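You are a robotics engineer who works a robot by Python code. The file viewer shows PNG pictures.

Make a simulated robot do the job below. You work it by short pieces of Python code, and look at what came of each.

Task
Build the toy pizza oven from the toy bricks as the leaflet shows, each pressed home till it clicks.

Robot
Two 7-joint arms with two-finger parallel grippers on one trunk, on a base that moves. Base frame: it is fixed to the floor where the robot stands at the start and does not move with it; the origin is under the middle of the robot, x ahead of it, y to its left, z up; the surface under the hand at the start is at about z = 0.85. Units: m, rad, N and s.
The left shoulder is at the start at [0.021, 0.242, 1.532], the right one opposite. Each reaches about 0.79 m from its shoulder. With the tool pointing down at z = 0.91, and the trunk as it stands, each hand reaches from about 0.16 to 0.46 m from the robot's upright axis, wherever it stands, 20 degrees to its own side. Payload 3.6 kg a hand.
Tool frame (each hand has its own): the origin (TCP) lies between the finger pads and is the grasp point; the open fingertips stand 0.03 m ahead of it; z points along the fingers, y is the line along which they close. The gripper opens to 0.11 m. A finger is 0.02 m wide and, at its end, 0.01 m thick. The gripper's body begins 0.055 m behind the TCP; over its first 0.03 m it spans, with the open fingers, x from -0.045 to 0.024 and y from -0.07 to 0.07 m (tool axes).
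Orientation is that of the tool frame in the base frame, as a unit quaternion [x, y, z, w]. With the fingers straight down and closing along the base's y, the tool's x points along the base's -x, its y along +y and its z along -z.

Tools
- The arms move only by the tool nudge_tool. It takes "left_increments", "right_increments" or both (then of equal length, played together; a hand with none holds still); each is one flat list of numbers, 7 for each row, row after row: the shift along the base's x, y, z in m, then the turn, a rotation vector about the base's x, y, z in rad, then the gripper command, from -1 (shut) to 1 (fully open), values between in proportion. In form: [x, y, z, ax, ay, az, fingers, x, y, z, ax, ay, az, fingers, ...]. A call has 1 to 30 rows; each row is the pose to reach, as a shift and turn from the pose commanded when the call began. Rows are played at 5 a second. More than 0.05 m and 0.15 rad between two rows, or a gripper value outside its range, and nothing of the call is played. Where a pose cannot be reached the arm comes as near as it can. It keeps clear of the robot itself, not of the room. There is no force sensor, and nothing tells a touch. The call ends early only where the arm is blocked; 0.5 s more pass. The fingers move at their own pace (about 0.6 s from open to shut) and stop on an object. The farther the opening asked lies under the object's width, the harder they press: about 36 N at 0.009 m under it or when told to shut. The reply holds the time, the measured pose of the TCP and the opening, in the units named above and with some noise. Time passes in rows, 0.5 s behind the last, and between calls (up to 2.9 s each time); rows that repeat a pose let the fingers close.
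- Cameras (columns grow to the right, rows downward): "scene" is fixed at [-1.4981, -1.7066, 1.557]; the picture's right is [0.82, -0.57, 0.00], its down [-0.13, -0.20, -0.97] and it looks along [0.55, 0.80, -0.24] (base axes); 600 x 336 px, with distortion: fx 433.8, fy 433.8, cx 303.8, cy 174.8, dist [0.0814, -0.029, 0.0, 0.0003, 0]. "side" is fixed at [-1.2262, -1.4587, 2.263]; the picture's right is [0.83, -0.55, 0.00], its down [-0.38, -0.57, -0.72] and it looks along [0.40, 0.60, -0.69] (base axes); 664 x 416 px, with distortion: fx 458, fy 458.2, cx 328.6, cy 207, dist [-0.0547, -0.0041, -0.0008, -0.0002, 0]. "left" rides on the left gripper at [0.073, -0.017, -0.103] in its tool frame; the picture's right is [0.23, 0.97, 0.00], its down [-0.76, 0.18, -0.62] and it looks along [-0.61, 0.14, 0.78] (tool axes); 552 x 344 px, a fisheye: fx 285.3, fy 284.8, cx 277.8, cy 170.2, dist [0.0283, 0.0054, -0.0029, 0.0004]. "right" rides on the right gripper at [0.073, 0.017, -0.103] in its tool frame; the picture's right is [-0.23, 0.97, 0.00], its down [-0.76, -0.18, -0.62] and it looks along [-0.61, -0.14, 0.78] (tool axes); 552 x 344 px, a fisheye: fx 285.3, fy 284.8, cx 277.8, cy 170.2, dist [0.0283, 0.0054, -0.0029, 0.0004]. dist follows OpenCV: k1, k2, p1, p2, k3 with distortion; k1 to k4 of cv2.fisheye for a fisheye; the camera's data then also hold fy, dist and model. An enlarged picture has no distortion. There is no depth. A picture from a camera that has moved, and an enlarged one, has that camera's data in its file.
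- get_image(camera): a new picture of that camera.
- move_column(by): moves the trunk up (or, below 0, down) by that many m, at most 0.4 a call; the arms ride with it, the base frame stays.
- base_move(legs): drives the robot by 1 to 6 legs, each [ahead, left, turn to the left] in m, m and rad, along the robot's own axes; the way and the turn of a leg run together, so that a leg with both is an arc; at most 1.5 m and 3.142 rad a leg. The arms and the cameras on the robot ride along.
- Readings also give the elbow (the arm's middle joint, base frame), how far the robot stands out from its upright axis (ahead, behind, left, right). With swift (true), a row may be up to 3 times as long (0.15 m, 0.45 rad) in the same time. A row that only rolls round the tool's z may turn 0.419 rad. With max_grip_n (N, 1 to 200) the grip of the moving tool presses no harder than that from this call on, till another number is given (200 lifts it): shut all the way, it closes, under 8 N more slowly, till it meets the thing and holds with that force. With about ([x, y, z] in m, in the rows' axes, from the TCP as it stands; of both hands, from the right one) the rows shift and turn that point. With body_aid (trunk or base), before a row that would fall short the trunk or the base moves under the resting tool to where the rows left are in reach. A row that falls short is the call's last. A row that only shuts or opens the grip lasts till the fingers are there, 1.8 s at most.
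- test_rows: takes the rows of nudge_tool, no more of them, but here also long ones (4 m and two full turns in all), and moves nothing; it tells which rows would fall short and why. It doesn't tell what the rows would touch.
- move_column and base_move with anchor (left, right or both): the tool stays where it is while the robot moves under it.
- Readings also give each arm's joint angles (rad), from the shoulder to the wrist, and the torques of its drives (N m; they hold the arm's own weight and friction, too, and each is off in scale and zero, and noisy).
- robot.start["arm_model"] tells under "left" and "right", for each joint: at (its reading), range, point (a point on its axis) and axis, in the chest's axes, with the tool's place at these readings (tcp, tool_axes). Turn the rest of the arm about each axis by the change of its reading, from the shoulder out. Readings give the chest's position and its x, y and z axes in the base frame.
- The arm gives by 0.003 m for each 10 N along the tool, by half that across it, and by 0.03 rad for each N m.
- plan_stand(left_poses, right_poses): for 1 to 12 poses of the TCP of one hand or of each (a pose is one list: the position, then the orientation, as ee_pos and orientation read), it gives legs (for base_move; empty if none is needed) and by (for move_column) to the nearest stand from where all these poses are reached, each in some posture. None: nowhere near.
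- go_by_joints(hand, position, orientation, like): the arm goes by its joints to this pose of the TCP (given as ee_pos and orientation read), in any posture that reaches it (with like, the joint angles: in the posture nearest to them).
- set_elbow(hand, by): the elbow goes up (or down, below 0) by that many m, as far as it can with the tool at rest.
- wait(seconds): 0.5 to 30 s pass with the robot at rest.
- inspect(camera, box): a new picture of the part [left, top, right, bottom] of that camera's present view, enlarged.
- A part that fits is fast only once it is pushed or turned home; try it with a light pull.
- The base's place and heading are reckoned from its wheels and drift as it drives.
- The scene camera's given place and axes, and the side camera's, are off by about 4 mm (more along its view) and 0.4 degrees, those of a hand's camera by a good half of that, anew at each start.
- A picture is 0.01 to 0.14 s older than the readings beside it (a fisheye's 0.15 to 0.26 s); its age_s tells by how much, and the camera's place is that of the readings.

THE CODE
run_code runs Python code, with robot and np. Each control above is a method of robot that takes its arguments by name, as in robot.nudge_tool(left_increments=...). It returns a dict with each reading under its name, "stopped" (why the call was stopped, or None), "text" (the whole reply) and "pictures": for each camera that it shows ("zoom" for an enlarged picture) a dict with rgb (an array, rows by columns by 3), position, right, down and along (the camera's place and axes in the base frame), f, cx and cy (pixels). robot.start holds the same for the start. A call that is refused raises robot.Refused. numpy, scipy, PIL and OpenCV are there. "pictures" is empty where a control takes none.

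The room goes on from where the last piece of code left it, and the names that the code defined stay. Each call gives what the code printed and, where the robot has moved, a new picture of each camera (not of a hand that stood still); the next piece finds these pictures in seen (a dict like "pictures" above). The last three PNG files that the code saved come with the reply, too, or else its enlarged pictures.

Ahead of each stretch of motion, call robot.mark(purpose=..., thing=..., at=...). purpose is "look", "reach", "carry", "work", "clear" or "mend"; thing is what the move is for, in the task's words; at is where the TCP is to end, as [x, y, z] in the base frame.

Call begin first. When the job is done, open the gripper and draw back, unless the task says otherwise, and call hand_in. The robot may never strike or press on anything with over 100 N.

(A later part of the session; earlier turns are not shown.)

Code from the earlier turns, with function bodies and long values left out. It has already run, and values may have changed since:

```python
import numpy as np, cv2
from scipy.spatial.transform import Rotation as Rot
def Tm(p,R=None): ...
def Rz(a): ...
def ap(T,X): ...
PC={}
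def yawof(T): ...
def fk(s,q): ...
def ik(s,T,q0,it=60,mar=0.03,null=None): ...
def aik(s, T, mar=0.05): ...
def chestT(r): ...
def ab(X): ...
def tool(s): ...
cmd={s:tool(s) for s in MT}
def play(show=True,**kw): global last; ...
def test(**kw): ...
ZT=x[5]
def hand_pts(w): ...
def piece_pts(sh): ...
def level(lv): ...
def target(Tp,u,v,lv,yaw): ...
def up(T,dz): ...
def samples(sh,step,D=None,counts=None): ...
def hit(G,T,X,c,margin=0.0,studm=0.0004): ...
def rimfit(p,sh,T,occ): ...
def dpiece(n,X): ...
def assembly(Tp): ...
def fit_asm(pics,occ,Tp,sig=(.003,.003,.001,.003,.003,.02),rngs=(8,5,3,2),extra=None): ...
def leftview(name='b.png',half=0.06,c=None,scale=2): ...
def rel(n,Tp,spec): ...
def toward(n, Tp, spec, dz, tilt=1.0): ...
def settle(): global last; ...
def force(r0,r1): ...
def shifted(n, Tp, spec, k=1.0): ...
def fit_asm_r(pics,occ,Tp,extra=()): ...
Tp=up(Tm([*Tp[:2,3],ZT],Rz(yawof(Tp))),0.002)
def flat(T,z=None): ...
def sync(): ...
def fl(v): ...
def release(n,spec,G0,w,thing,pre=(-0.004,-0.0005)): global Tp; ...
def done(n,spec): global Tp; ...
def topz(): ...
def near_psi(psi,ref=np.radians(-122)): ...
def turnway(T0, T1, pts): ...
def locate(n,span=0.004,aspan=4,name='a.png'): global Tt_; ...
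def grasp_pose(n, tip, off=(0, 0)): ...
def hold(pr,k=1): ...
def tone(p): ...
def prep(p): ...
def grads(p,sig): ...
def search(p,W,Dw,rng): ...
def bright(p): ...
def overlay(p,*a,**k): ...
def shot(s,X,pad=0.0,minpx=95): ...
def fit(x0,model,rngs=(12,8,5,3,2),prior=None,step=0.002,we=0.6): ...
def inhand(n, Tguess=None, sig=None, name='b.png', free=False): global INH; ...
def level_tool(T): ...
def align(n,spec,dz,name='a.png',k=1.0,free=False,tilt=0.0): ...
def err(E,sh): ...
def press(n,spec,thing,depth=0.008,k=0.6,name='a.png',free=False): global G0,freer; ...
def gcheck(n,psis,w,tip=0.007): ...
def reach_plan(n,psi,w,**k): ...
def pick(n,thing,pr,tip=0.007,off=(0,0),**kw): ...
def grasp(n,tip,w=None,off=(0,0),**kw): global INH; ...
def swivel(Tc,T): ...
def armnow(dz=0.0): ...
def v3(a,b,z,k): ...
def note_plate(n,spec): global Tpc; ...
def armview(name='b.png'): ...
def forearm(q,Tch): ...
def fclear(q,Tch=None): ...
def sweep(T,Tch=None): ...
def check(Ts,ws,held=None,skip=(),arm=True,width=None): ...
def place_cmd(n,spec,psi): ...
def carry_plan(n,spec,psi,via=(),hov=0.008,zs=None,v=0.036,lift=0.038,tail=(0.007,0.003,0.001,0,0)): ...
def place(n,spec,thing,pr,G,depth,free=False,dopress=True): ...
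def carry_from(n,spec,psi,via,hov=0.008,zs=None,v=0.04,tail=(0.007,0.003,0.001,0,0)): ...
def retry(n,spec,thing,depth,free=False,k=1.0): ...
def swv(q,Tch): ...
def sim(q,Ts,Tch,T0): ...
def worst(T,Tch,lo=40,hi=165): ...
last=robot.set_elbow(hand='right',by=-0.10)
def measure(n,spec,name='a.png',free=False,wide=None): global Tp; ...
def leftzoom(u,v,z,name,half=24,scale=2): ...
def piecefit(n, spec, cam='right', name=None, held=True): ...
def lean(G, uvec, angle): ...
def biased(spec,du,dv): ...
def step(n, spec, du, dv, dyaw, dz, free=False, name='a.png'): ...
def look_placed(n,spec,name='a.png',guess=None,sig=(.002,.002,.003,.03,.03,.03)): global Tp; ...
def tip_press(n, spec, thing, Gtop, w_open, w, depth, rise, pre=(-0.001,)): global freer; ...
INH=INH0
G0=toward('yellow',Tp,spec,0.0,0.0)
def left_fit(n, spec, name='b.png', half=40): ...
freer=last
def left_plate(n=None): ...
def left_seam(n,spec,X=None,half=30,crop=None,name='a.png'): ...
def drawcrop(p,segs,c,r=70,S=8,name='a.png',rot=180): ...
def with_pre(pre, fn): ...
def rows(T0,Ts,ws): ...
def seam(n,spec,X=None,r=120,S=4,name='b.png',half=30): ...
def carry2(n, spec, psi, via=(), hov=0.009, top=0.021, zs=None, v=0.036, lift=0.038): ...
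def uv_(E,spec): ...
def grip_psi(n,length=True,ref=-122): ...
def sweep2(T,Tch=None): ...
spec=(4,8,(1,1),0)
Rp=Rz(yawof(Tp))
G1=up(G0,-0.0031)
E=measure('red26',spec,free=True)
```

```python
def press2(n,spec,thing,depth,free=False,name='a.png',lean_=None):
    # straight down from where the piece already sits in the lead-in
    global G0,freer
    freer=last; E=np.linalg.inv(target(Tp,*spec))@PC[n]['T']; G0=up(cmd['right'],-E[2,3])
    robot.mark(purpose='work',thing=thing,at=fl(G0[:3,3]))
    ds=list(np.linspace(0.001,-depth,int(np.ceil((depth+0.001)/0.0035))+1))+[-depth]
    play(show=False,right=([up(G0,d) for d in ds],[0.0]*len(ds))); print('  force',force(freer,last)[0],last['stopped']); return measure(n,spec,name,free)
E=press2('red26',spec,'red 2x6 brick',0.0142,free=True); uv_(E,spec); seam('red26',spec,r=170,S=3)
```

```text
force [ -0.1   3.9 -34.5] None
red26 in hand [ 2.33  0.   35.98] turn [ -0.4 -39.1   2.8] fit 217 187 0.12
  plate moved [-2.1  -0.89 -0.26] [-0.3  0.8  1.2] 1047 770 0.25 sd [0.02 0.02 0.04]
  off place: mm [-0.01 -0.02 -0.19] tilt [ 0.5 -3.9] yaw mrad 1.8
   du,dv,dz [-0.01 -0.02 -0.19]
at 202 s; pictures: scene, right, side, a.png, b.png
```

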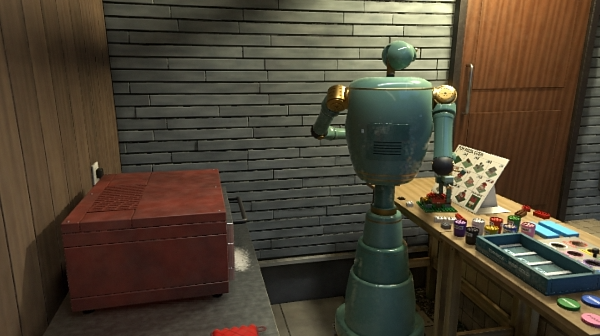

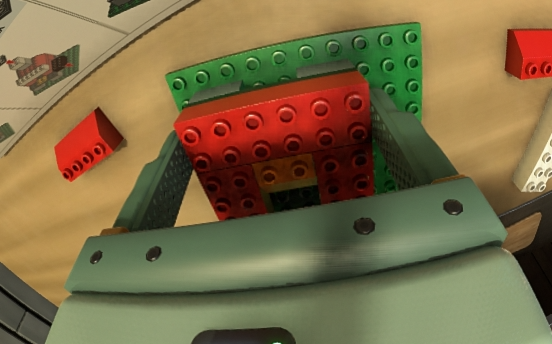

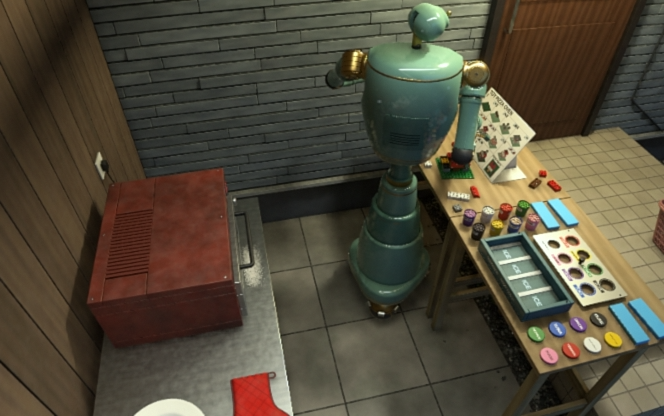

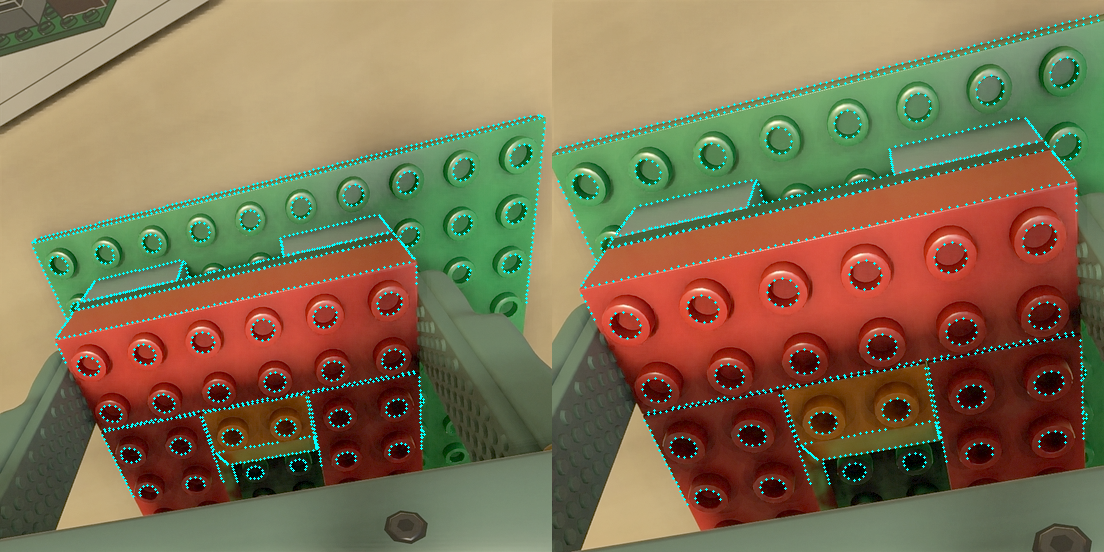

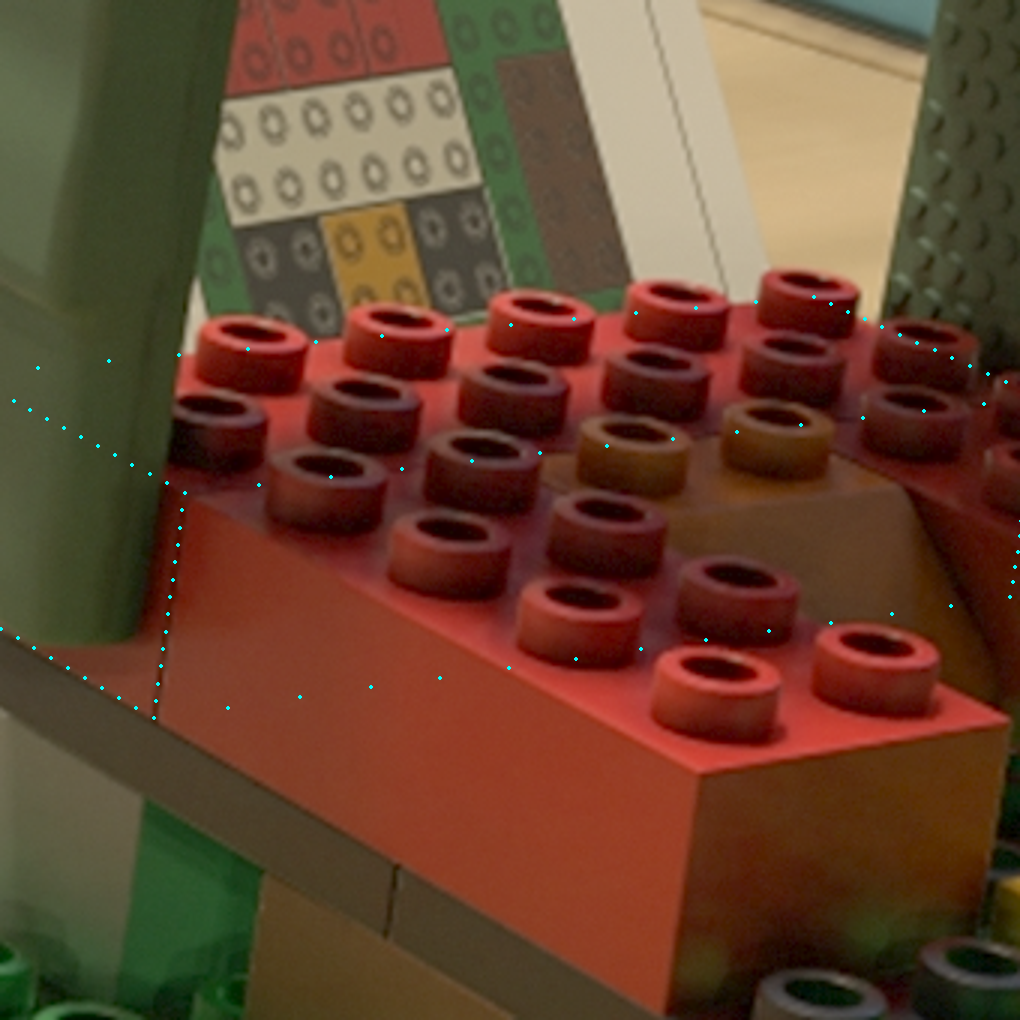

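```python
note_plate('red26',spec); release('red26',spec,G0,0.11,'red 2x6 brick')
print(np.degrees(yawof(PC['white26']['T'])),np.degrees(yawof(PC['redC']['T'])))
for L in(True,False):
    psi=grip_psi('white26',L,ref=-80); print(L,np.degrees(psi)); gcheck('white26',[psi],0.11 if L else 0.042)
for L in(True,False):
    psi=grip_psi('redC',L,ref=-80); print(L,np.degrees(psi)); gcheck('redC',[psi],0.074 if L else 0.042)
```

```text
plate in command frame [ 0.2623 -0.3348  0.8505] -122.93 seen [ 0.2622 -0.335   0.8491] -123.04
132.48676015252227 -102.99338951793509
True -137.51323984747773
-138 3 rows; {'leaflet': (147.9, 2), 'slopeB': (7.1, 1)} q end 
False -47.51323984747772
-48 3 rows; {'leaflet': (166.7, 2)} q end 
True -12.993389517935096
-13 3 rows; {'leaflet': (116.6, 0)} q end 
False -102.99338951793509
-103 3 rows; {'leaflet': (109.3, 0)} q end
at 203 s; pictures: scene, right, side
```

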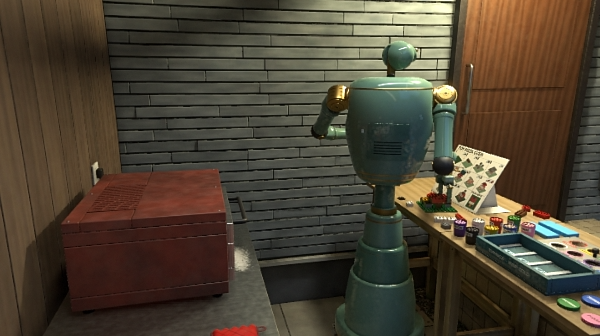

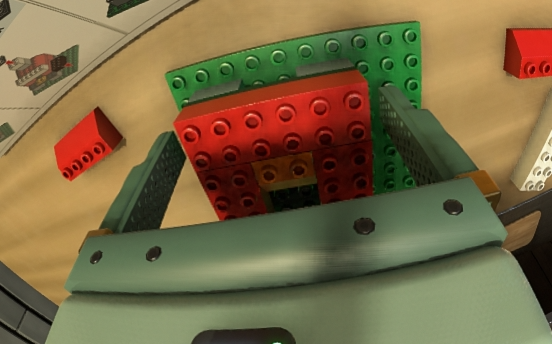

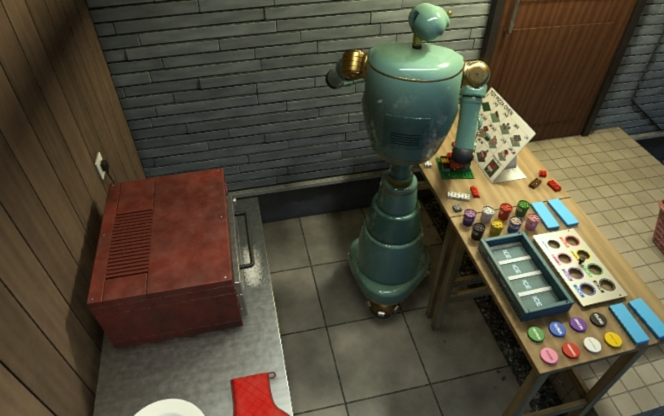

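```python
psi=grip_psi('white26',False,ref=-80)
pr=with_pre([(up(cmd['right'],0.012),0.11)],lambda:reach_plan('white26',psi,0.044,zs=0.953,v=0.036,via=[v3(.385,-.27,0.957,0.3)])); o=check(*pr); t=test(right=pr)
for T,w in zip(*pr): print(ab(T[:3,3]),round(np.degrees(near_psi(yawof(T)))),round(w,3))
if 'every row' in t['text'] and min(v for k,(v,i) in o.items())>0.003:
    ok=pick('white26','white 2x6 brick',pr,0.0075); print(ok)
```

```text
12 rows; {'leaflet': (63.2, 0), 'redA': (7.8, 0), 'orange': (11.3, 2), 'red26': (6.6, 0), 'redB': (7.5, 0), 'black2': (11.5, 0), 'arm-leaf': (151.1, 0), 'elbow limit': (89.1, 4), 'IK': (-1000.0, 7)} q end [-1.12 -0.37  0.48  2.19  0.71 -1.33 -1.85]
every row is in reach
[ 0.412  -0.2114  0.9299] -33 0.11
[ 0.4118 -0.2118  0.9398] -33 0.11
[ 0.4048 -0.227   0.9539] -34 0.044
[ 0.3906 -0.2577  0.9561] -36 0.044
[ 0.3745 -0.2874  0.9541] -38 0.044
[ 0.357  -0.3163  0.9493] -40 0.044
[ 0.3395 -0.3452  0.9444] -42 0.044
[ 0.322  -0.3741  0.9396] -44 0.044
[ 0.3046 -0.403   0.9347] -46 0.044
[ 0.293  -0.422   0.9241] -47 0.044
[ 0.2922 -0.4234  0.9153] -48 0.044
[ 0.2922 -0.4234  0.9153] -48 0.044
at 203 s; pictures: scene, side
```

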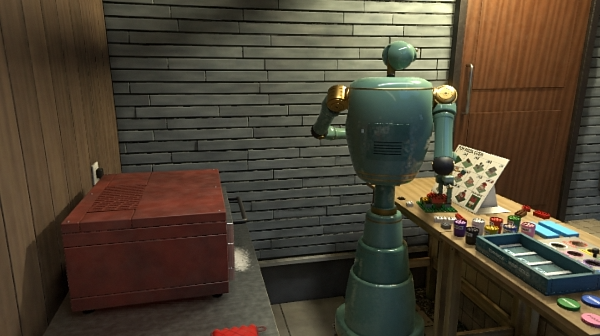

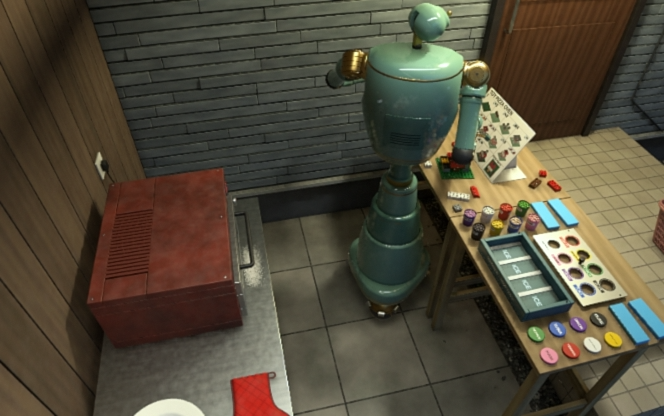

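```python
pr[1][:4]=0.11
ok=pick('white26','white 2x6 brick',pr,0.0075); print(ok)
spec=(4,4,(2,1),0)
if ok:
    pr,G=carry_plan('white26',spec,np.radians(-122),hov=0.009,lift=0.045); print(np.degrees(yawof(G))); check(*pr,held='white26',width=0.031); test(right=pr)
    for T in pr[0]: print(ab(T[:3,3]),round(np.degrees(near_psi(yawof(T)))))
```

```text
right t 207.7 pos [ 0.1189 -0.4983  0.9153] err mm [-1.3  1.9  0. ] mrad [3.9 2.1 0.3] w 0.044 q [-0.724, 1.114, -1.121, 2.224, -0.056, -1.215, 0.384] tau [-4.57, 5.68, -1.66, 4.62, 0.0, -0.13, -0.04] elbow [ 0.5131 -0.506   1.2769] chest z 1.4025
white26 at [ 0.1206 -0.4977  0.848 ] 132.42 moved [ 0.4  2.5 -1.4] -0.07 tilt [ 1.  -1.6] fit 294 209 0.18
right t 209.3 pos [ 0.122  -0.4995  0.8842] err mm [-0.   0.2 -1.3] mrad [0.4 1.6 4.2] w 0.0304 q [-0.675, 1.059, -1.122, 2.11, -0.051, -1.138, 0.34] tau [-4.71, 5.42, -1.59, 4.28, -0.09, 0.02, 0.0] elbow [ 0.5022 -0.5083  1.2597] chest z 1.4025
white26 in hand [-0.95 -0.12 35.19] turn [-0.1 -0.1  1.8] fit 219 145 0.14
True
-122.82580183255602
18 rows; {'leaflet': (122.5, 16), 'redB': (6.1, 16), 'arm-leaf': (106.7, 11), 'elbow limit': (29.7, 6), 'orange': (7.1, 16), 'redA': (6.2, 16), 'IK': (-1000.0, 6)} q end [-0.28  0.9  -0.73  2.33  0.91 -1.75  1.34]
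right hand would fall short: row 8 (row 8: joint 4 at its end (1 is at the shoulder); short by 0.007 m and 0.035 rad; another posture of the arm reaches the last pose; with body_aid the robot looks for a place from which the rows are in reach)
[ 0.2937 -0.4223  0.896 ] -48
[ 0.294  -0.4214  0.9247] -48
[ 0.2989 -0.4025  0.9368] -54
[ 0.305  -0.3795  0.9442] -62
[ 0.3111 -0.3564  0.9516] -70
[ 0.3172 -0.3334  0.959 ] -78
[ 0.3233 -0.3104  0.9663] -85
[ 0.3294 -0.2873  0.973 ] -93
[ 0.3355 -0.2644  0.9728] -101
[ 0.3415 -0.2414  0.9718] -109
[ 0.3476 -0.2184  0.9707] -117
[ 0.3521 -0.2012  0.9657] -122
[ 0.3525 -0.1999  0.9579] -123
[ 0.3525 -0.1999  0.9529] -123
[ 0.3525 -0.1999  0.9489] -123
[ 0.3525 -0.1999  0.9469] -123
[ 0.3525 -0.1999  0.9459] -123
[ 0.3525 -0.1999  0.9459] -123
at 209 s; pictures: scene, right, side, a.png, b.png
```

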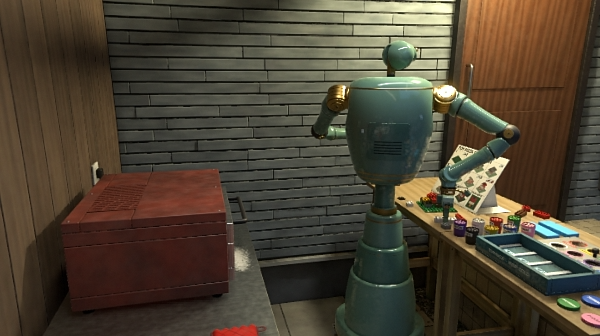

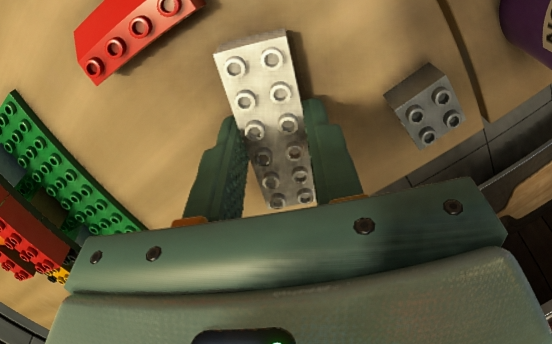

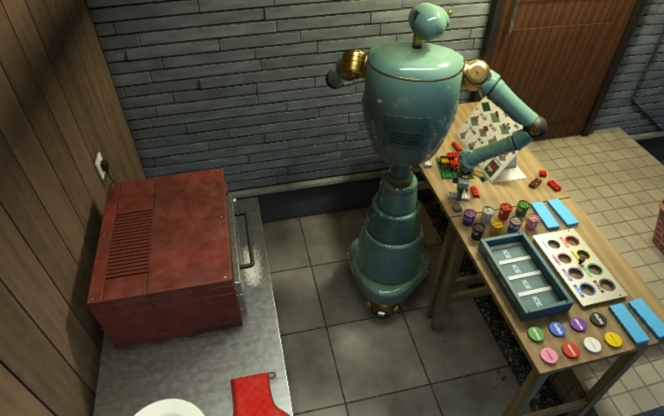

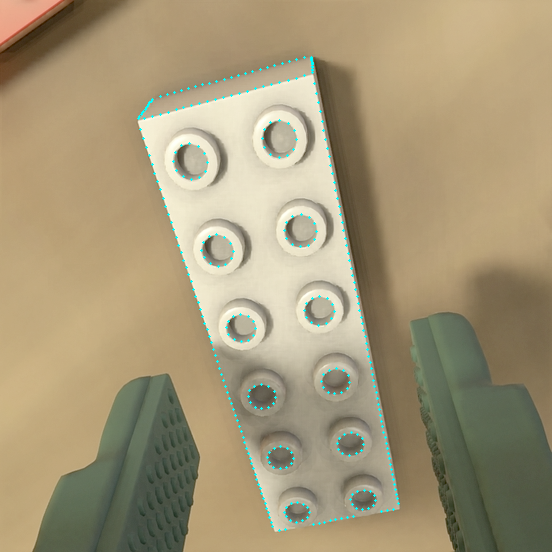

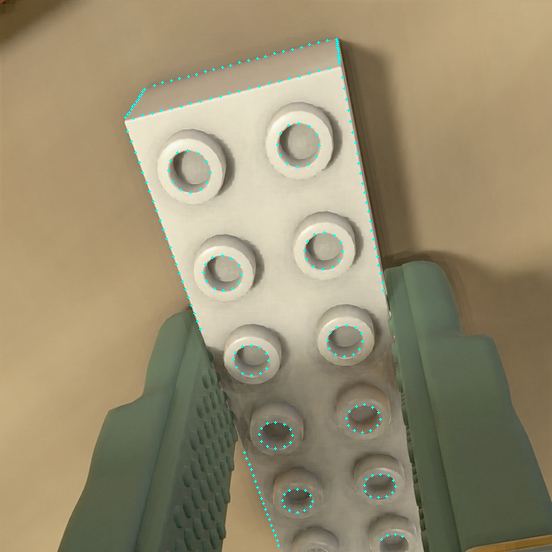

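```python
pr,G=carry_plan('white26',spec,np.radians(-122),hov=0.009,lift=0.036,zs=0.966,via=[v3(.345,-.385,0.94,0.3),v3(.385,-.315,0.962,0.62),v3(.375,-.25,0.967,0.88)]); check(*pr,held='white26',width=0.031); test(right=pr)
q=sim(np.array(last['right_joint angles']),pr[0],chestT(last),cmd['right'])
```

```text
18 rows; {'leaflet': (101.8, 7), 'redB': (6.1, 16), 'arm-leaf': (113.0, 11), 'elbow limit': (65.6, 8), 'orange': (7.1, 16), 'redA': (6.2, 16)} q end [-0.31  0.88 -0.69  2.33  0.91 -1.77  1.32]
every row is in reach
     [ 0.2937 -0.4223  0.8958] True swivel -62 clear 190 [-0.69  1.07 -1.12  2.15 -0.04 -1.17  0.35]
     [ 0.2966 -0.4202  0.9209] True swivel -61 clear 192 [-0.73  1.13 -1.1   2.25 -0.03 -1.23  0.4 ]
     [ 0.3135 -0.4079  0.9286] True swivel -53 clear 184 [-0.74  1.18 -1.05  2.29  0.02 -1.21  0.5 ]
     [ 0.3313 -0.395   0.935 ] True swivel -41 clear 175 [-0.74  1.24 -0.99  2.33  0.09 -1.19  0.61]
     [ 0.3479 -0.3796  0.9416] True swivel -27 clear 166 [-0.73  1.29 -0.94  2.36  0.16 -1.18  0.72]
     [ 0.361  -0.3569  0.9488] True swivel -9 clear 157 [-0.7   1.32 -0.88  2.4   0.28 -1.19  0.8 ]
     [ 0.3741 -0.3341  0.956 ] True swivel 13 clear 149 [-0.66  1.35 -0.82  2.42  0.4  -1.21  0.89]
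     [ 0.3838 -0.3106  0.9622] True swivel 33 clear 142 [-0.61  1.35 -0.76  2.44  0.53 -1.25  0.98]
     [ 0.3803 -0.2847  0.9643] True swivel 56 clear 135 [-0.54  1.27 -0.72  2.45  0.66 -1.36  1.06]
     [ 0.3762 -0.2586  0.9663] True swivel 78 clear 127 [-0.47  1.18 -0.69  2.44  0.78 -1.49  1.16]
     [ 0.3657 -0.2293  0.9666] True swivel 101 clear 117 [-0.38  1.05 -0.68  2.43  0.89 -1.66  1.27]
     [ 0.3543 -0.2038  0.964 ] True swivel 117 clear 111 [-0.31  0.92 -0.69  2.4   0.95 -1.8   1.36]
     [ 0.3525 -0.1999  0.9579] True swivel 119 clear 111 [-0.3   0.9  -0.7   2.37  0.94 -1.8   1.36]
     [ 0.3525 -0.1999  0.9529] True swivel 119 clear 112 [-0.3   0.89 -0.7   2.35  0.93 -1.79  1.34]
     [ 0.3525 -0.1999  0.9489] True swivel 119 clear 112 [-0.3   0.89 -0.71  2.34  0.92 -1.77  1.33]
     [ 0.3525 -0.1999  0.9469] True swivel 119 clear 112 [-0.3   0.89 -0.71  2.33  0.91 -1.77  1.33]
     [ 0.3525 -0.1999  0.9459] True swivel 119 clear 112 [-0.3   0.89 -0.71  2.33  0.91 -1.76  1.33]
     [ 0.3525 -0.1999  0.9459] True swivel 119 clear 112 [-0.3   0.89 -0.71  2.33  0.91 -1.76  1.33]
at 209 s; pictures: scene, side
```

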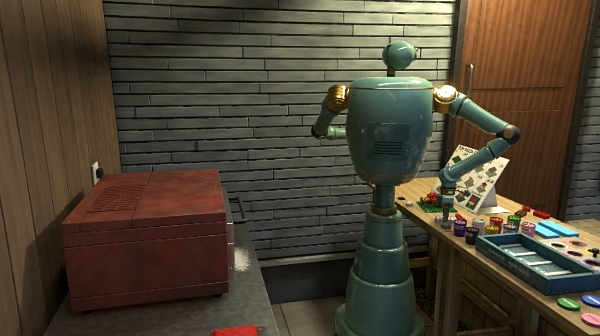

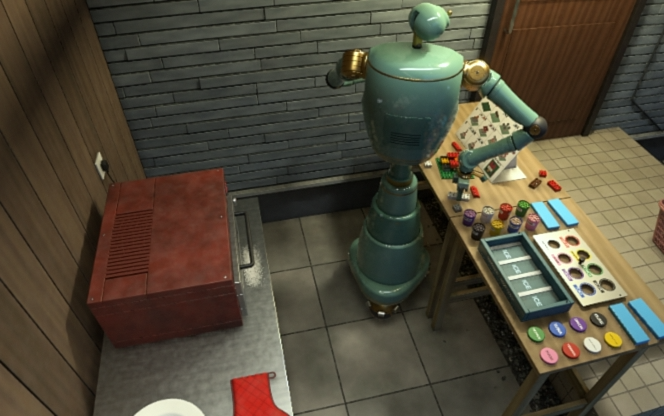

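```python
robot.mark(purpose='carry',thing='white 2x6 brick',at=fl(G[:3,3]))
r=play(right=pr); E=measure('white26',spec,free=True); uv_(E,spec)
```

```text
right t 213.0 pos [ 0.2557 -0.3122  0.9467] err mm [-1.3  1.2  0.8] mrad [0.8 1.1 3.6] w 0.0304 q [-0.293, 0.901, -0.716, 2.342, 0.911, -1.759, 1.335] tau [0.41, 5.73, 2.11, 5.69, -0.01, -0.05, 0.01] elbow [ 0.5016 -0.441   1.1968] chest z 1.3999
white26 in hand [-0.85 -0.02 35.08] turn [0.  1.6 2.1] fit 225 140 0.2
  plate moved [-0.03  0.52 -0.22] [ 0.6  2.  -1.2] 1392 1026 0.24 sd [0.01 0.01 0.02]
  off place: mm [ 0.06 -1.84 11.28] tilt [-0.9 -0.7] yaw mrad 6.6
   du,dv,dz [ 0.06 -1.84 11.28]
at 213 s; pictures: scene, right, side, a.png
```

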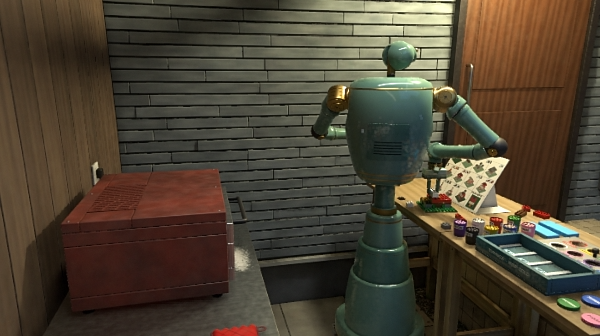

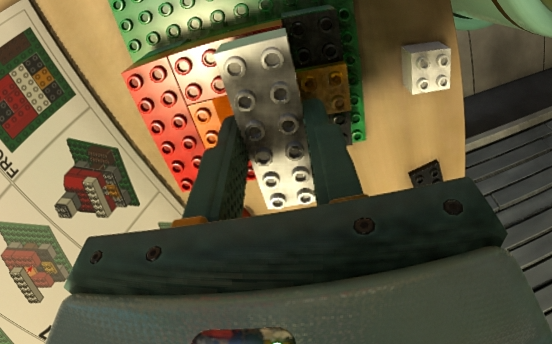

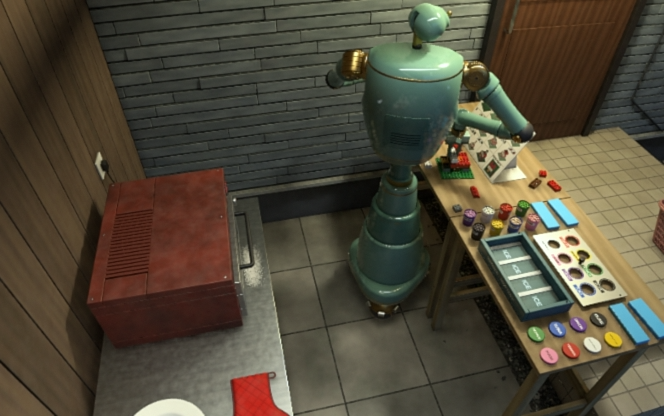

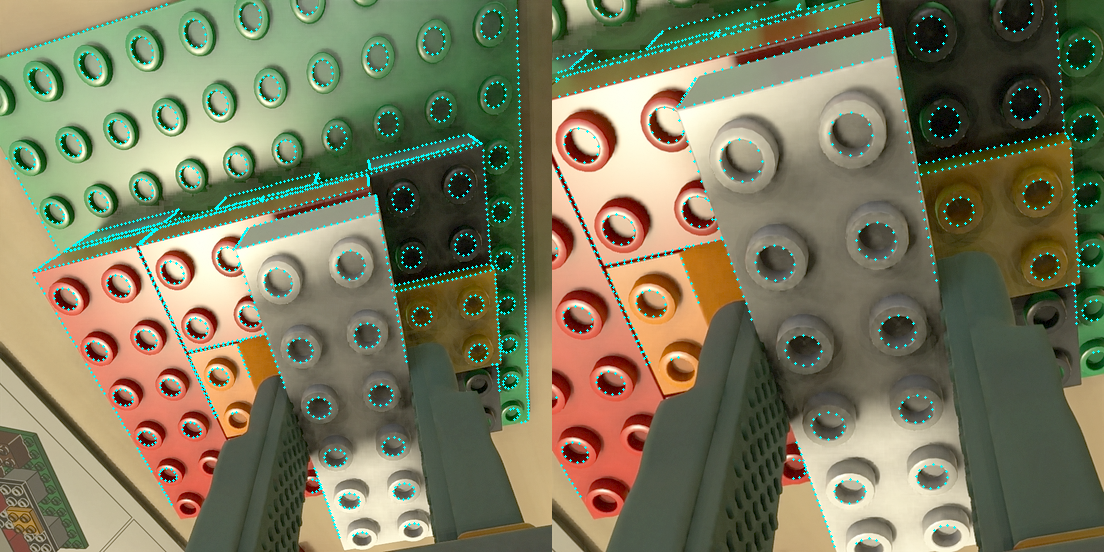

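```python
def corrstep(n,spec,dz,k=0.85,free=False):
    E=np.linalg.inv(target(Tp,*spec))@PC[n]['T']; d=Rz(np.radians(spec[3]))@E[:3,3]*1000; y=((yawof(E)+np.pi/4)%(np.pi/2)-np.pi/4)*1000
    E=step(n,spec,-k*d[0],-k*d[1],-k*y,dz,free=free); uv_(E,spec); return E
def land(n,spec,k=0.8,free=False,dz=0.0026):
    E=np.linalg.inv(target(Tp,*spec))@PC[n]['T']; G=toward(n,Tp,spec,0.0,0.0)
    G[:2,3]=cmd['right'][:2,3]+k*(G-cmd['right'])[:2,3]; G[:3,:3]=Rot.from_rotvec(k*Rot.from_matrix(G[:3,:3]@cmd['right'][:3,:3].T).as_rotvec()).as_matrix()@cmd['right'][:3,:3]
    z=E[2,3]; zs=([0.5*(z+0.005)] if z>0.0075 else [])+[min(z,0.005),0.004,dz,dz]
    play(show=False,right=([up(G,d) for d in zs],[0.0]*len(zs))); E=measure(n,spec,free=free); uv_(E,spec); return E
def seat(n,spec,thing,depth,E,free=False):
    sh=PC[n]['sh']
    if err(E,sh)>0.0007 and E[2,3]>0.0062: E=corrstep(n,spec,0.0056,free=free)
    if err(E,sh)>0.0014: return E
    E=land(n,spec,free=free)
    if err(E,sh)<0.0006 and E[2,3]<0.0041: E=press2(n,spec,thing,depth,free=free); uv_(E,spec)
    return E
E=seat('white26',spec,'white 2x6 brick',0.0115,E,free=True)
```

```text
white26 in hand [-0.9  -0.01 35.12] turn [0.  0.2 1.8] fit 225 148 0.21
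  plate moved [-0.14  1.09  0.68] [1.8 2.9 0.5] 1357 981 0.24 sd [0.01 0.01 0.02]
  off place: mm [ 0.93 -0.47  5.35] tilt [-0.4 -0.3] yaw mrad -2.7
   du,dv,dz [ 0.93 -0.47  5.35]
white26 in hand [-0.86 -0.01 35.09] turn [-0.   1.3  1.8] fit 225 144 0.24
  plate moved [-0.29 -0.77 -1.  ] [ 2.5  1.9 -2.1] 1492 1055 0.31 sd [0.01 0.01 0.02]
  off place: mm [-0.63  0.48  4.3 ] tilt [ 0.3 -1.6] yaw mrad -1.7
   du,dv,dz [-0.63  0.48  4.3 ]
at 215 s; pictures: scene, right, side, a.png
```

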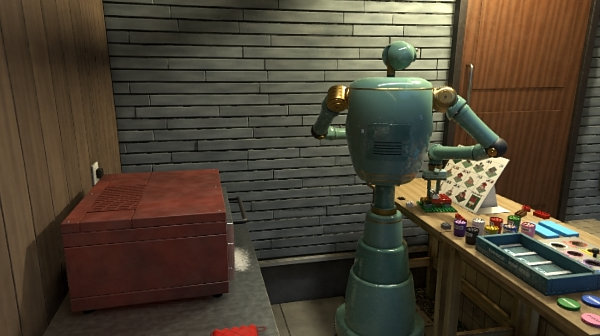

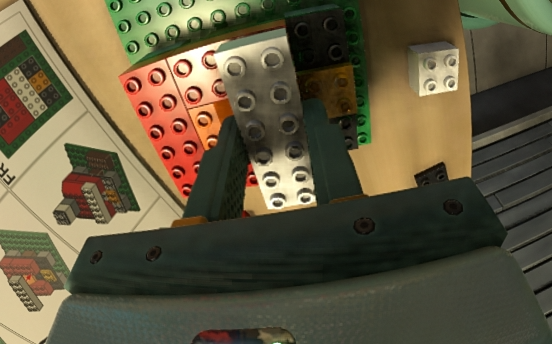

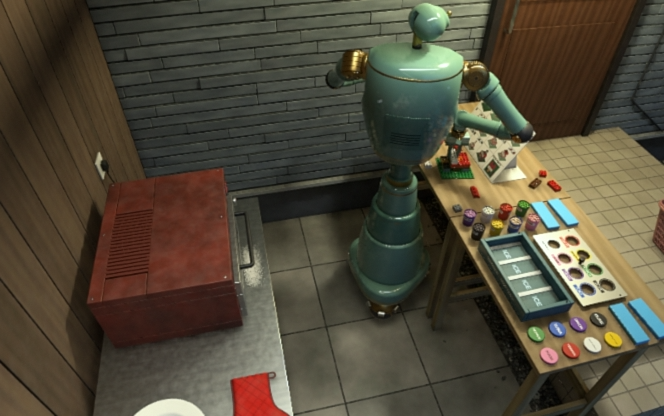

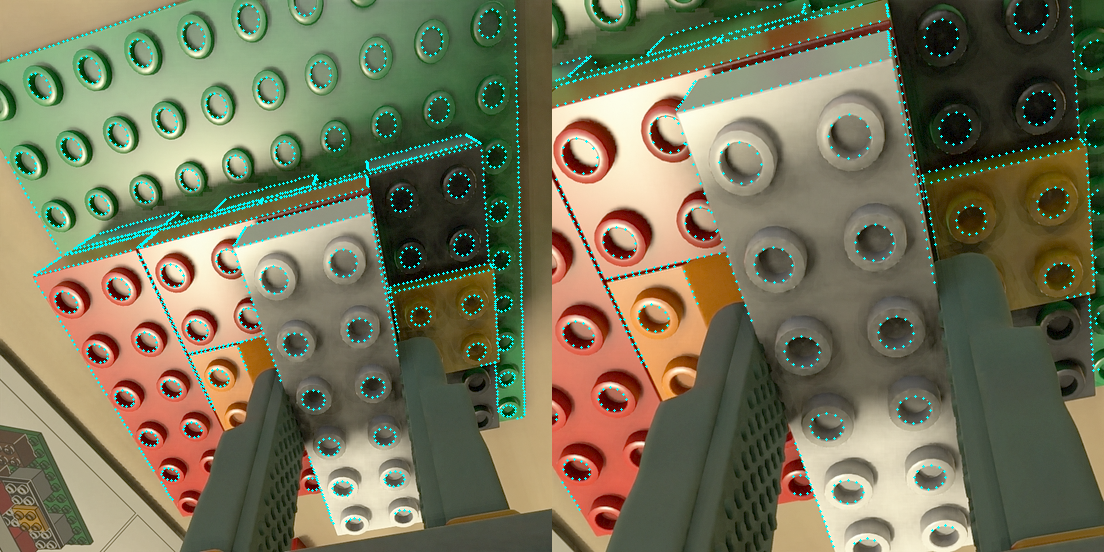

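```python
def slide(n,spec,E,k=0.8,dz=0.0,free=False):
    d=Rz(np.radians(spec[3]))@E[:3,3]; G=cmd['right'].copy(); G[:3,3]+=Rz(yawof(Tp))@[-k*d[0],-k*d[1],0]
    y=((yawof(E)+np.pi/4)%(np.pi/2)-np.pi/4); c=ap(G,INH[:3,3]); G=Tm(c,Rz(-0.6*y))@Tm(-c)@G
    play(show=False,right=([up(G,0.0004),up(G,dz),up(G,dz)],[0.0]*3)); E=measure(n,spec,free=free); uv_(E,spec); return E
E=slide('white26',spec,E,0.8,-0.0003,free=True)
if err(E,PC['white26']['sh'])<0.0006 and E[2,3]<0.0041: E=press2('white26',spec,'white 2x6 brick',0.0105,free=True); uv_(E,spec); seam('white26',spec,r=170,S=3)
```

```text
white26 in hand [-0.93 -0.01 35.15] turn [-0.  -0.5  1.9] fit 225 156 0.23
  plate moved [ 0.78  0.13 -0.12] [ 0.7  1.8 -2.6] 1367 977 0.33 sd [0.01 0.01 0.02]
  off place: mm [-0.08 -0.04  3.38] tilt [ 3.3 -0.1] yaw mrad 0.8
   du,dv,dz [-0.08 -0.04  3.38]
  force [ -1.6   4.2 -31.9] None
white26 in hand [-0.94 -0.02 35.18] turn [-0.   0.1  2.1] fit 225 155 0.26
  plate moved [-0.3  -0.12 -1.56] [0.2 1.9 2. ] 1432 1035 0.24 sd [0.01 0.01 0.02]
  off place: mm [-0.11 -0.03  0.08] tilt [ 2.9 -0.9] yaw mrad 0.8
   du,dv,dz [-0.11 -0.03  0.08]
at 217 s; pictures: scene, right, side, a.png, b.png
```

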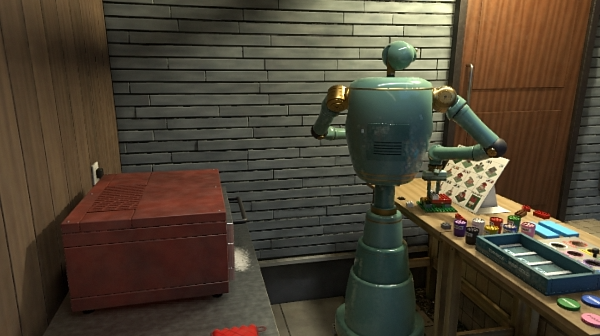

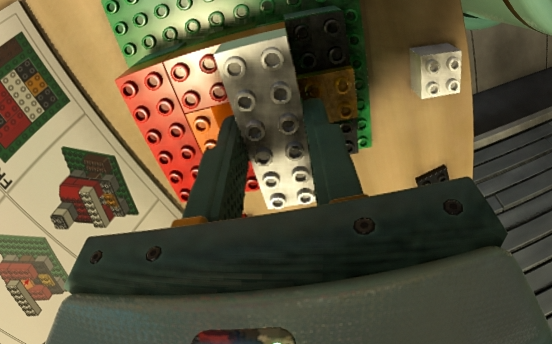

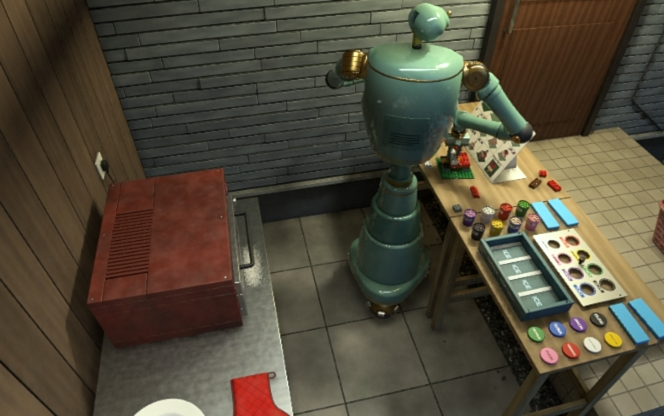

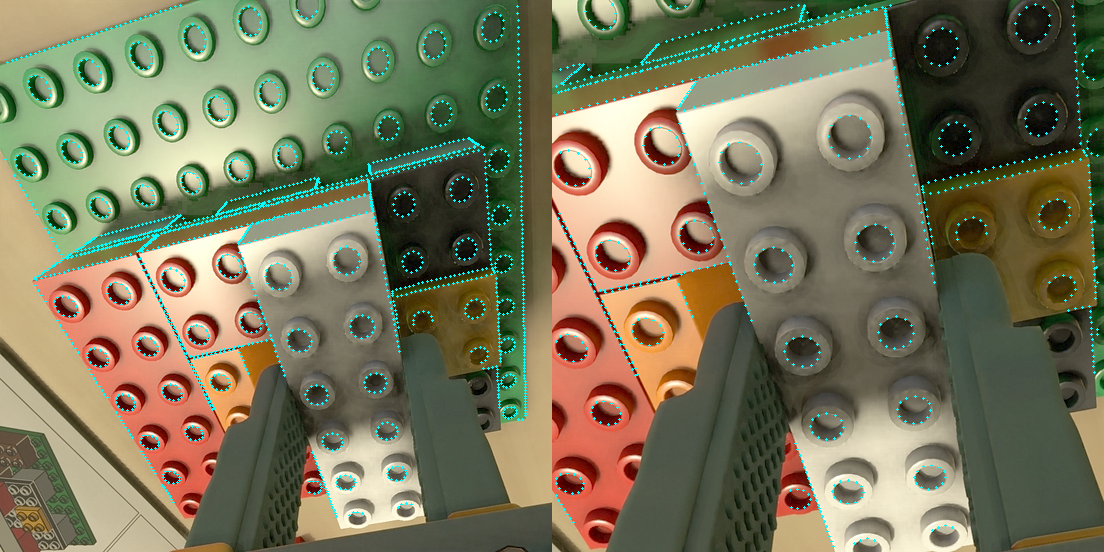

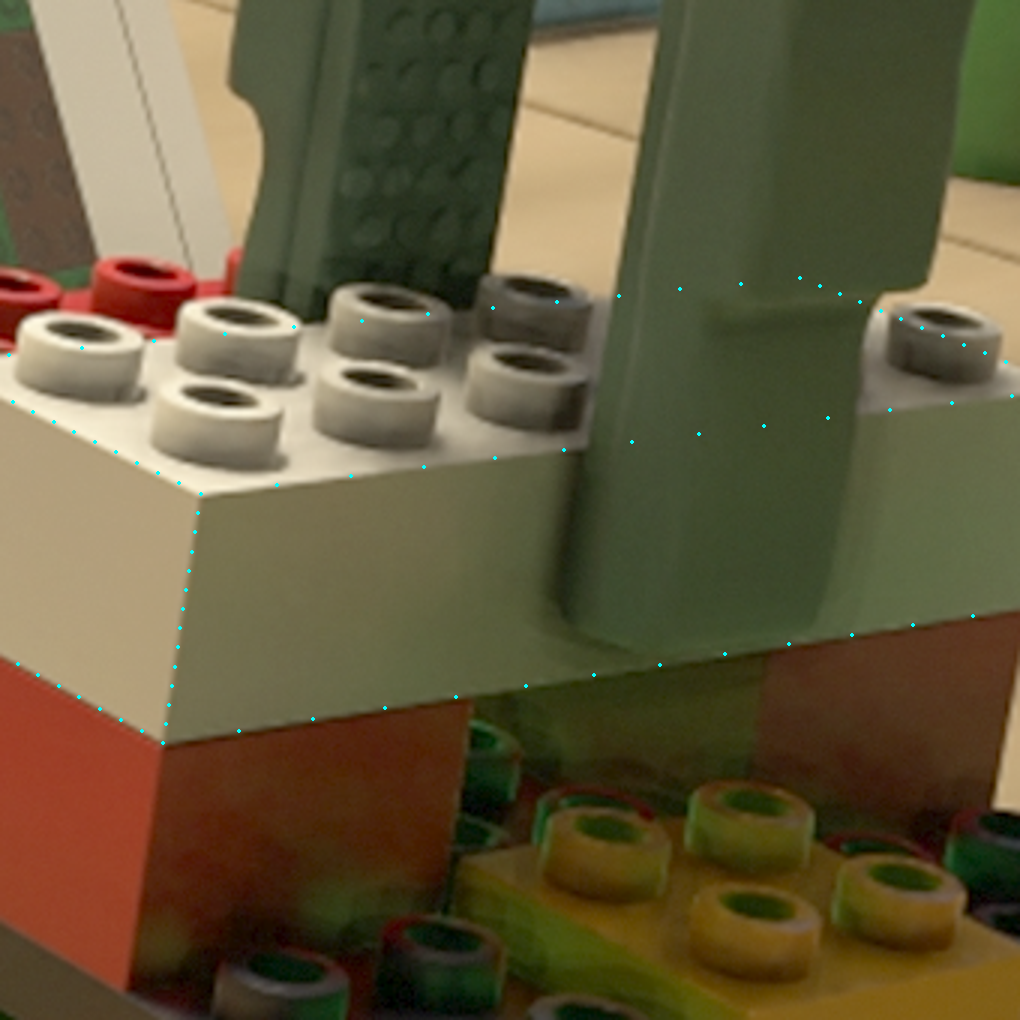

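```python
note_plate('white26',spec); release('white26',spec,G0,0.042,'white 2x6 brick')
psi=grip_psi('redC',False,ref=-80); print(np.degrees(psi),topz())
pr=with_pre([(up(cmd['right'],0.012),0.042)],lambda:reach_plan('redC',psi,0.042,via=[v3(.375,-.25,0.968,0.1),v3(.395,-.32,0.962,0.25),v3(.425,-.43,0.955,0.5),v3(.54,-.485,0.95,0.8),v3(.68,-.48,0.945,0.95)],v=0.042,zs=0.967)); check(*pr); test(right=pr)
q=sim(np.array(last['right_joint angles']),pr[0],chestT(last),cmd['right'])
for i in (-6,-4,-1): sweep2(pr[0][i])
```

```text
plate in command frame [ 0.2636 -0.3353  0.8474] -123.08 seen [ 0.2623 -0.3342  0.8478] -123.24
-102.99338951793509 0.9239334368480884
20 rows; {'leaflet': (46.3, 10), 'redA': (9.7, 0), 'white26': (3.1, 1), 'orange': (2.7, 0), 'redB': (8.3, 0), 'arm-leaf': (40.1, 19), 'elbow limit': (60.9, 3), 'IK': (-1000.0, 13)} q end [-1.12  1.69 -0.47  1.38 -1.79 -0.11  2.97]
every row is in reach
     [ 0.3541 -0.1999  0.9453] True swivel 118 clear 110 [-0.29  0.9  -0.71  2.33  0.91 -1.75  1.33]
     [ 0.3544 -0.2007  0.9566] True swivel 117 clear 108 [-0.29  0.92 -0.7   2.37  0.94 -1.79  1.36]
     [ 0.3637 -0.223   0.9674] True swivel 105 clear 114 [-0.37  1.02 -0.68  2.43  0.91 -1.7   1.35]
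     [ 0.3776 -0.2596  0.9671] True swivel 78 clear 128 [-0.51  1.18 -0.65  2.45  0.78 -1.49  1.32]
     [ 0.3884 -0.2968  0.964 ] True swivel 45 clear 140 [-0.64  1.32 -0.66  2.45  0.61 -1.28  1.33]
     [ 0.3989 -0.3344  0.9611] True swivel 15 clear 147 [-0.77  1.44 -0.68  2.42  0.41 -1.1   1.4 ]
     [ 0.4092 -0.3722  0.9587] True swivel -7 clear 153 [-0.87  1.54 -0.73  2.37  0.18 -0.96  1.52]
     [ 0.4196 -0.4101  0.9563] True swivel -22 clear 157 [-0.94  1.6  -0.8   2.31 -0.06 -0.87  1.67]
     [ 0.4418 -0.4379  0.9543] True swivel -28 clear 145 [-0.97  1.66 -0.85  2.23 -0.27 -0.77  1.81]
     [ 0.477  -0.4549  0.9527] True swivel -29 clear 124 [-0.96  1.72 -0.9   2.13 -0.46 -0.66  1.96]
     [ 0.5123 -0.4718  0.9512] True swivel -29 clear 107 [-0.93  1.75 -0.96  2.02 -0.69 -0.55  2.13]
     [ 0.5485 -0.4842  0.9497] True swivel -27 clear 94 [-0.88  1.76 -1.01  1.9  -0.95 -0.46  2.34]
     [ 0.5876 -0.4833  0.9483] True swivel -23 clear 74 [-0.83  1.77 -1.02  1.78 -1.25 -0.36  2.59]
     [ 0.6267 -0.4819  0.9469] False swivel -23 clear 62 [-1.01  1.8  -0.85  1.66 -1.57 -0.37  2.97]
     [ 0.6658 -0.4804  0.9455] False swivel -23 clear 55 [-1.12  1.82 -0.73  1.59 -1.55 -0.37  2.97]
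     [ 0.704  -0.4738  0.9414] False swivel -18 clear 47 [-1.12  1.8  -0.67  1.52 -1.6  -0.3   2.97]
     [ 0.7415 -0.4642  0.9357] False swivel -12 clear 42 [-1.12  1.77 -0.59  1.45 -1.66 -0.22  2.97]
     [ 0.7685 -0.4573  0.9253] False swivel -6 clear 41 [-1.12  1.72 -0.51  1.39 -1.74 -0.14  2.97]
     [ 0.7705 -0.4568  0.9153] False swivel -3 clear 40 [-1.12  1.69 -0.47  1.38 -1.79 -0.11  2.97]
     [ 0.7705 -0.4568  0.9153] False swivel -3 clear 40 [-1.12  1.69 -0.47  1.37 -1.8  -0.11  2.97]
[ 0.6658 -0.4804  0.9455] [(-180, 53), (-165, 37), (-150, 22), (-135, 10), (80, 63), (95, 63), (110, 62), (125, 62), (140, 62), (155, 62), (170, 62)]
[ 0.7415 -0.4642  0.9357] [(-179, 19), (-164, 1), (-149, -13), (-134, -11), (56, 85), (71, 85), (86, 85), (101, 85), (116, 82), (131, 72), (146, 59), (161, 43), (176, 25)]
[ 0.7705 -0.4568  0.9153] [(-177, 3), (-162, -11), (-147, -17), (-132, -13), (43, 98), (58, 95), (73, 92), (88, 86), (103, 79), (118, 69), (133, 57), (148, 43), (163, 26), (178, 8)]
at 218 s; pictures: scene, right, side
```

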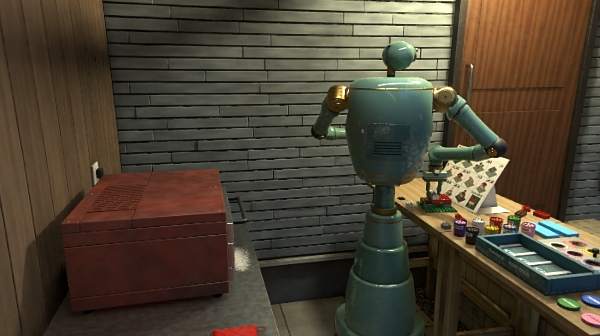

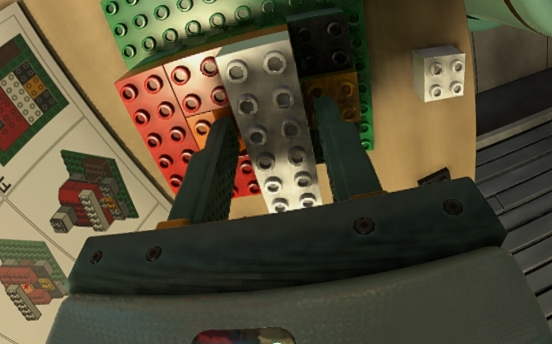

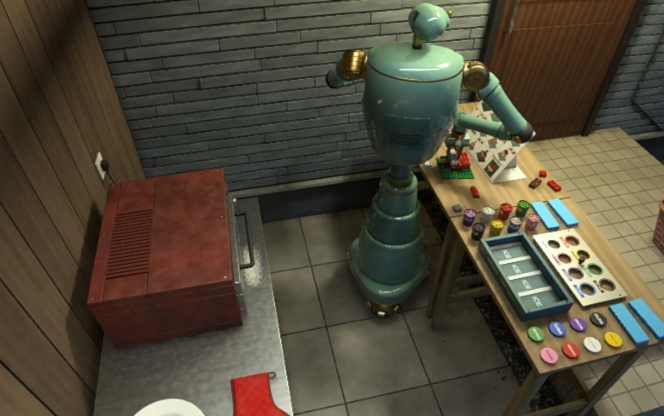

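```python
def trysw(Ts,T0,Tch=None,sws=(120,130,140,150,160,170)):
    Tch=chestT(last) if Tch is None else Tch
    Q,E_,W=aik('right',np.linalg.inv(Tch)@T0); g=(Q[:,5]<0)&(Q[:,0]<1.5)&(Q[:,1]>-0.8); Q=Q[g]; S=np.array([swv(q,Tch) for q in Q])
    for s in sws:
        q=Q[np.argmin(abs(S-s))]; q0=q.copy(); A=T0; ok_=True; cl=9; sw=[]; qmin=9
        for T in Ts:
            for f in np.linspace(0,1,6)[1:]:
                Tq=Tm(A[:3,3]*(1-f)+T[:3,3]*f,Rot.from_rotvec(f*Rot.from_matrix(T[:3,:3]@A[:3,:3].T).as_rotvec()).as_matrix()@A[:3,:3]); q,ok=ik('right',np.linalg.inv(Tch)@Tq,q); ok_&=ok
            A=T; cl=min(cl,fclear(q,Tch)); sw.append(round(swv(q,Tch))); qmin=min(qmin,q[0])
        print(round(swv(q0,Tch)),'elbow z %.3f'%ap(Tch,fk('right',q0)[1][3])[2],ok_,'clear %.0f'%(cl*1000),'q0min %.2f'%qmin,sw[::3],np.round(q,2))
trysw(pr[0],cmd['right']); print(last['right_elbow'])
```

```text
120 elbow z 1.189 False clear 40 q0min -1.12 [120, 79, -7, -30, -24, -18, -3] [-1.12  1.69 -0.47  1.37 -1.8  -0.11  2.97]
130 elbow z 1.175 False clear 40 q0min -1.12 [130, 91, -6, -31, -25, -18, -3] [-1.12  1.69 -0.47  1.37 -1.8  -0.11  2.97]
140 elbow z 1.162 False clear 40 q0min -1.12 [140, 104, -6, -31, -25, -18, -3] [-1.12  1.69 -0.47  1.37 -1.8  -0.11  2.97]
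150 elbow z 1.152 True clear 62 q0min -1.12 [151, 116, 91, 92, 96, 103, 109] [-0.45  0.85  0.66  0.86  1.45 -1.44 -1.16]
160 elbow z 1.144 True clear 62 q0min -1.12 [161, 128, 91, 92, 96, 103, 109] [-0.45  0.85  0.66  0.86  1.45 -1.44 -1.16]
170 elbow z 1.140 True clear 62 q0min -1.12 [171, 139, 91, 92, 96, 103, 109] [-0.45  0.85  0.66  0.86  1.45 -1.44 -1.16]
[0.3053, -0.5929, 1.1949]
at 218 s; pictures: none, as the robot has not moved
```

```python
robot.mark(purpose='reach',thing='red 2x4 brick',at=fl([*PC['redC']['T'][:2,3],ZT+0.037]))
c=cmd['right']; play(show=False,right=([up(c,0.012),up(c,0.026),up(c,0.033)],[0.042]*3))
print(last['right_elbow'])
last=robot.set_elbow(hand='right',by=-0.052); print(last['stopped'],last['t'],last['right_elbow'],swv(np.array(last['right_joint angles']),chestT(last)),np.round((tool('right')-cmd['right'])[:3,3]*1000,1))
pr=reach_plan('redC',psi,0.042,via=[v3(.375,-.25,0.968,0.1),v3(.395,-.32,0.962,0.25),v3(.425,-.43,0.955,0.5),v3(.54,-.485,0.95,0.8),v3(.68,-.48,0.945,0.95)],v=0.042,zs=cmd['right'][2,3]+0.0005); check(*pr); test(right=pr)
q=sim(np.array(last['right_joint angles']),pr[0],chestT(last),cmd['right'])
```

```text
[0.3147, -0.5973, 1.2052]
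None 220.4 [0.1689, -0.5884, 1.1554] 150.1986043467712 [-0.8  0.4 -0.3]
18 rows; {'leaflet': (46.5, 8), 'arm-leaf': (61.8, 12), 'elbow limit': (65.5, 2)} q end [-0.44  0.85  0.65  0.85  1.45 -1.44 -1.17]
every row is in reach
     [ 0.3581 -0.2097  0.9669] True swivel 146 clear 201 [-0.63  0.49 -0.22  2.41  0.91 -2.02  0.96]
     [ 0.3717 -0.2425  0.9677] True swivel 126 clear 200 [-0.77  0.58 -0.13  2.44  0.88 -1.86  0.87]
     [ 0.3838 -0.2807  0.9654] True swivel 99 clear 188 [-0.95  0.66 -0.03  2.45  0.82 -1.64  0.75]
     [ 0.3948 -0.3193  0.9621] True swivel 80 clear 177 [-1.12  0.56  0.13  2.43  0.79 -1.49  0.5 ]
     [ 0.4055 -0.3583  0.9596] True swivel 91 clear 166 [-1.12  0.12  0.41  2.39  0.89 -1.56 -0.06]
     [ 0.4161 -0.3974  0.9571] True swivel 91 clear 158 [-1.12 -0.03  0.58  2.33  0.98 -1.54 -0.35]
     [ 0.432  -0.4321  0.9548] True swivel 91 clear 151 [-1.12 -0.06  0.7   2.25  1.08 -1.51 -0.54]
     [ 0.4676 -0.4504  0.9531] True swivel 92 clear 129 [-1.11  0.05  0.76  2.15  1.17 -1.5  -0.6 ]
     [ 0.504  -0.4678  0.9516] True swivel 92 clear 110 [-1.1   0.15  0.82  2.04  1.26 -1.49 -0.67]
     [ 0.5409 -0.4833  0.95  ] True swivel 93 clear 97 [-1.07  0.24  0.86  1.92  1.33 -1.48 -0.75]
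     [ 0.5809 -0.4835  0.9485] True swivel 96 clear 77 [-1.02  0.35  0.87  1.8   1.39 -1.5  -0.78]
     [ 0.6213 -0.4821  0.9471] True swivel 98 clear 63 [-0.96  0.46  0.88  1.67  1.43 -1.51 -0.82]
     [ 0.6617 -0.4806  0.9456] True swivel 100 clear 62 [-0.89  0.56  0.87  1.51  1.47 -1.52 -0.88]
     [ 0.7013 -0.4745  0.9418] True swivel 103 clear 69 [-0.79  0.67  0.84  1.34  1.48 -1.52 -0.94]
     [ 0.74   -0.4646  0.9359] True swivel 106 clear 84 [-0.66  0.77  0.78  1.13  1.49 -1.51 -1.02]
     [ 0.7683 -0.4573  0.9256] True swivel 109 clear 80 [-0.49  0.85  0.69  0.91  1.47 -1.47 -1.12]
     [ 0.7705 -0.4568  0.9153] True swivel 110 clear 74 [-0.44  0.85  0.66  0.85  1.45 -1.44 -1.17]
     [ 0.7705 -0.4568  0.9153] True swivel 110 clear 74 [-0.44  0.85  0.66  0.85  1.45 -1.44 -1.17]
at 220 s; pictures: scene, right, side
```

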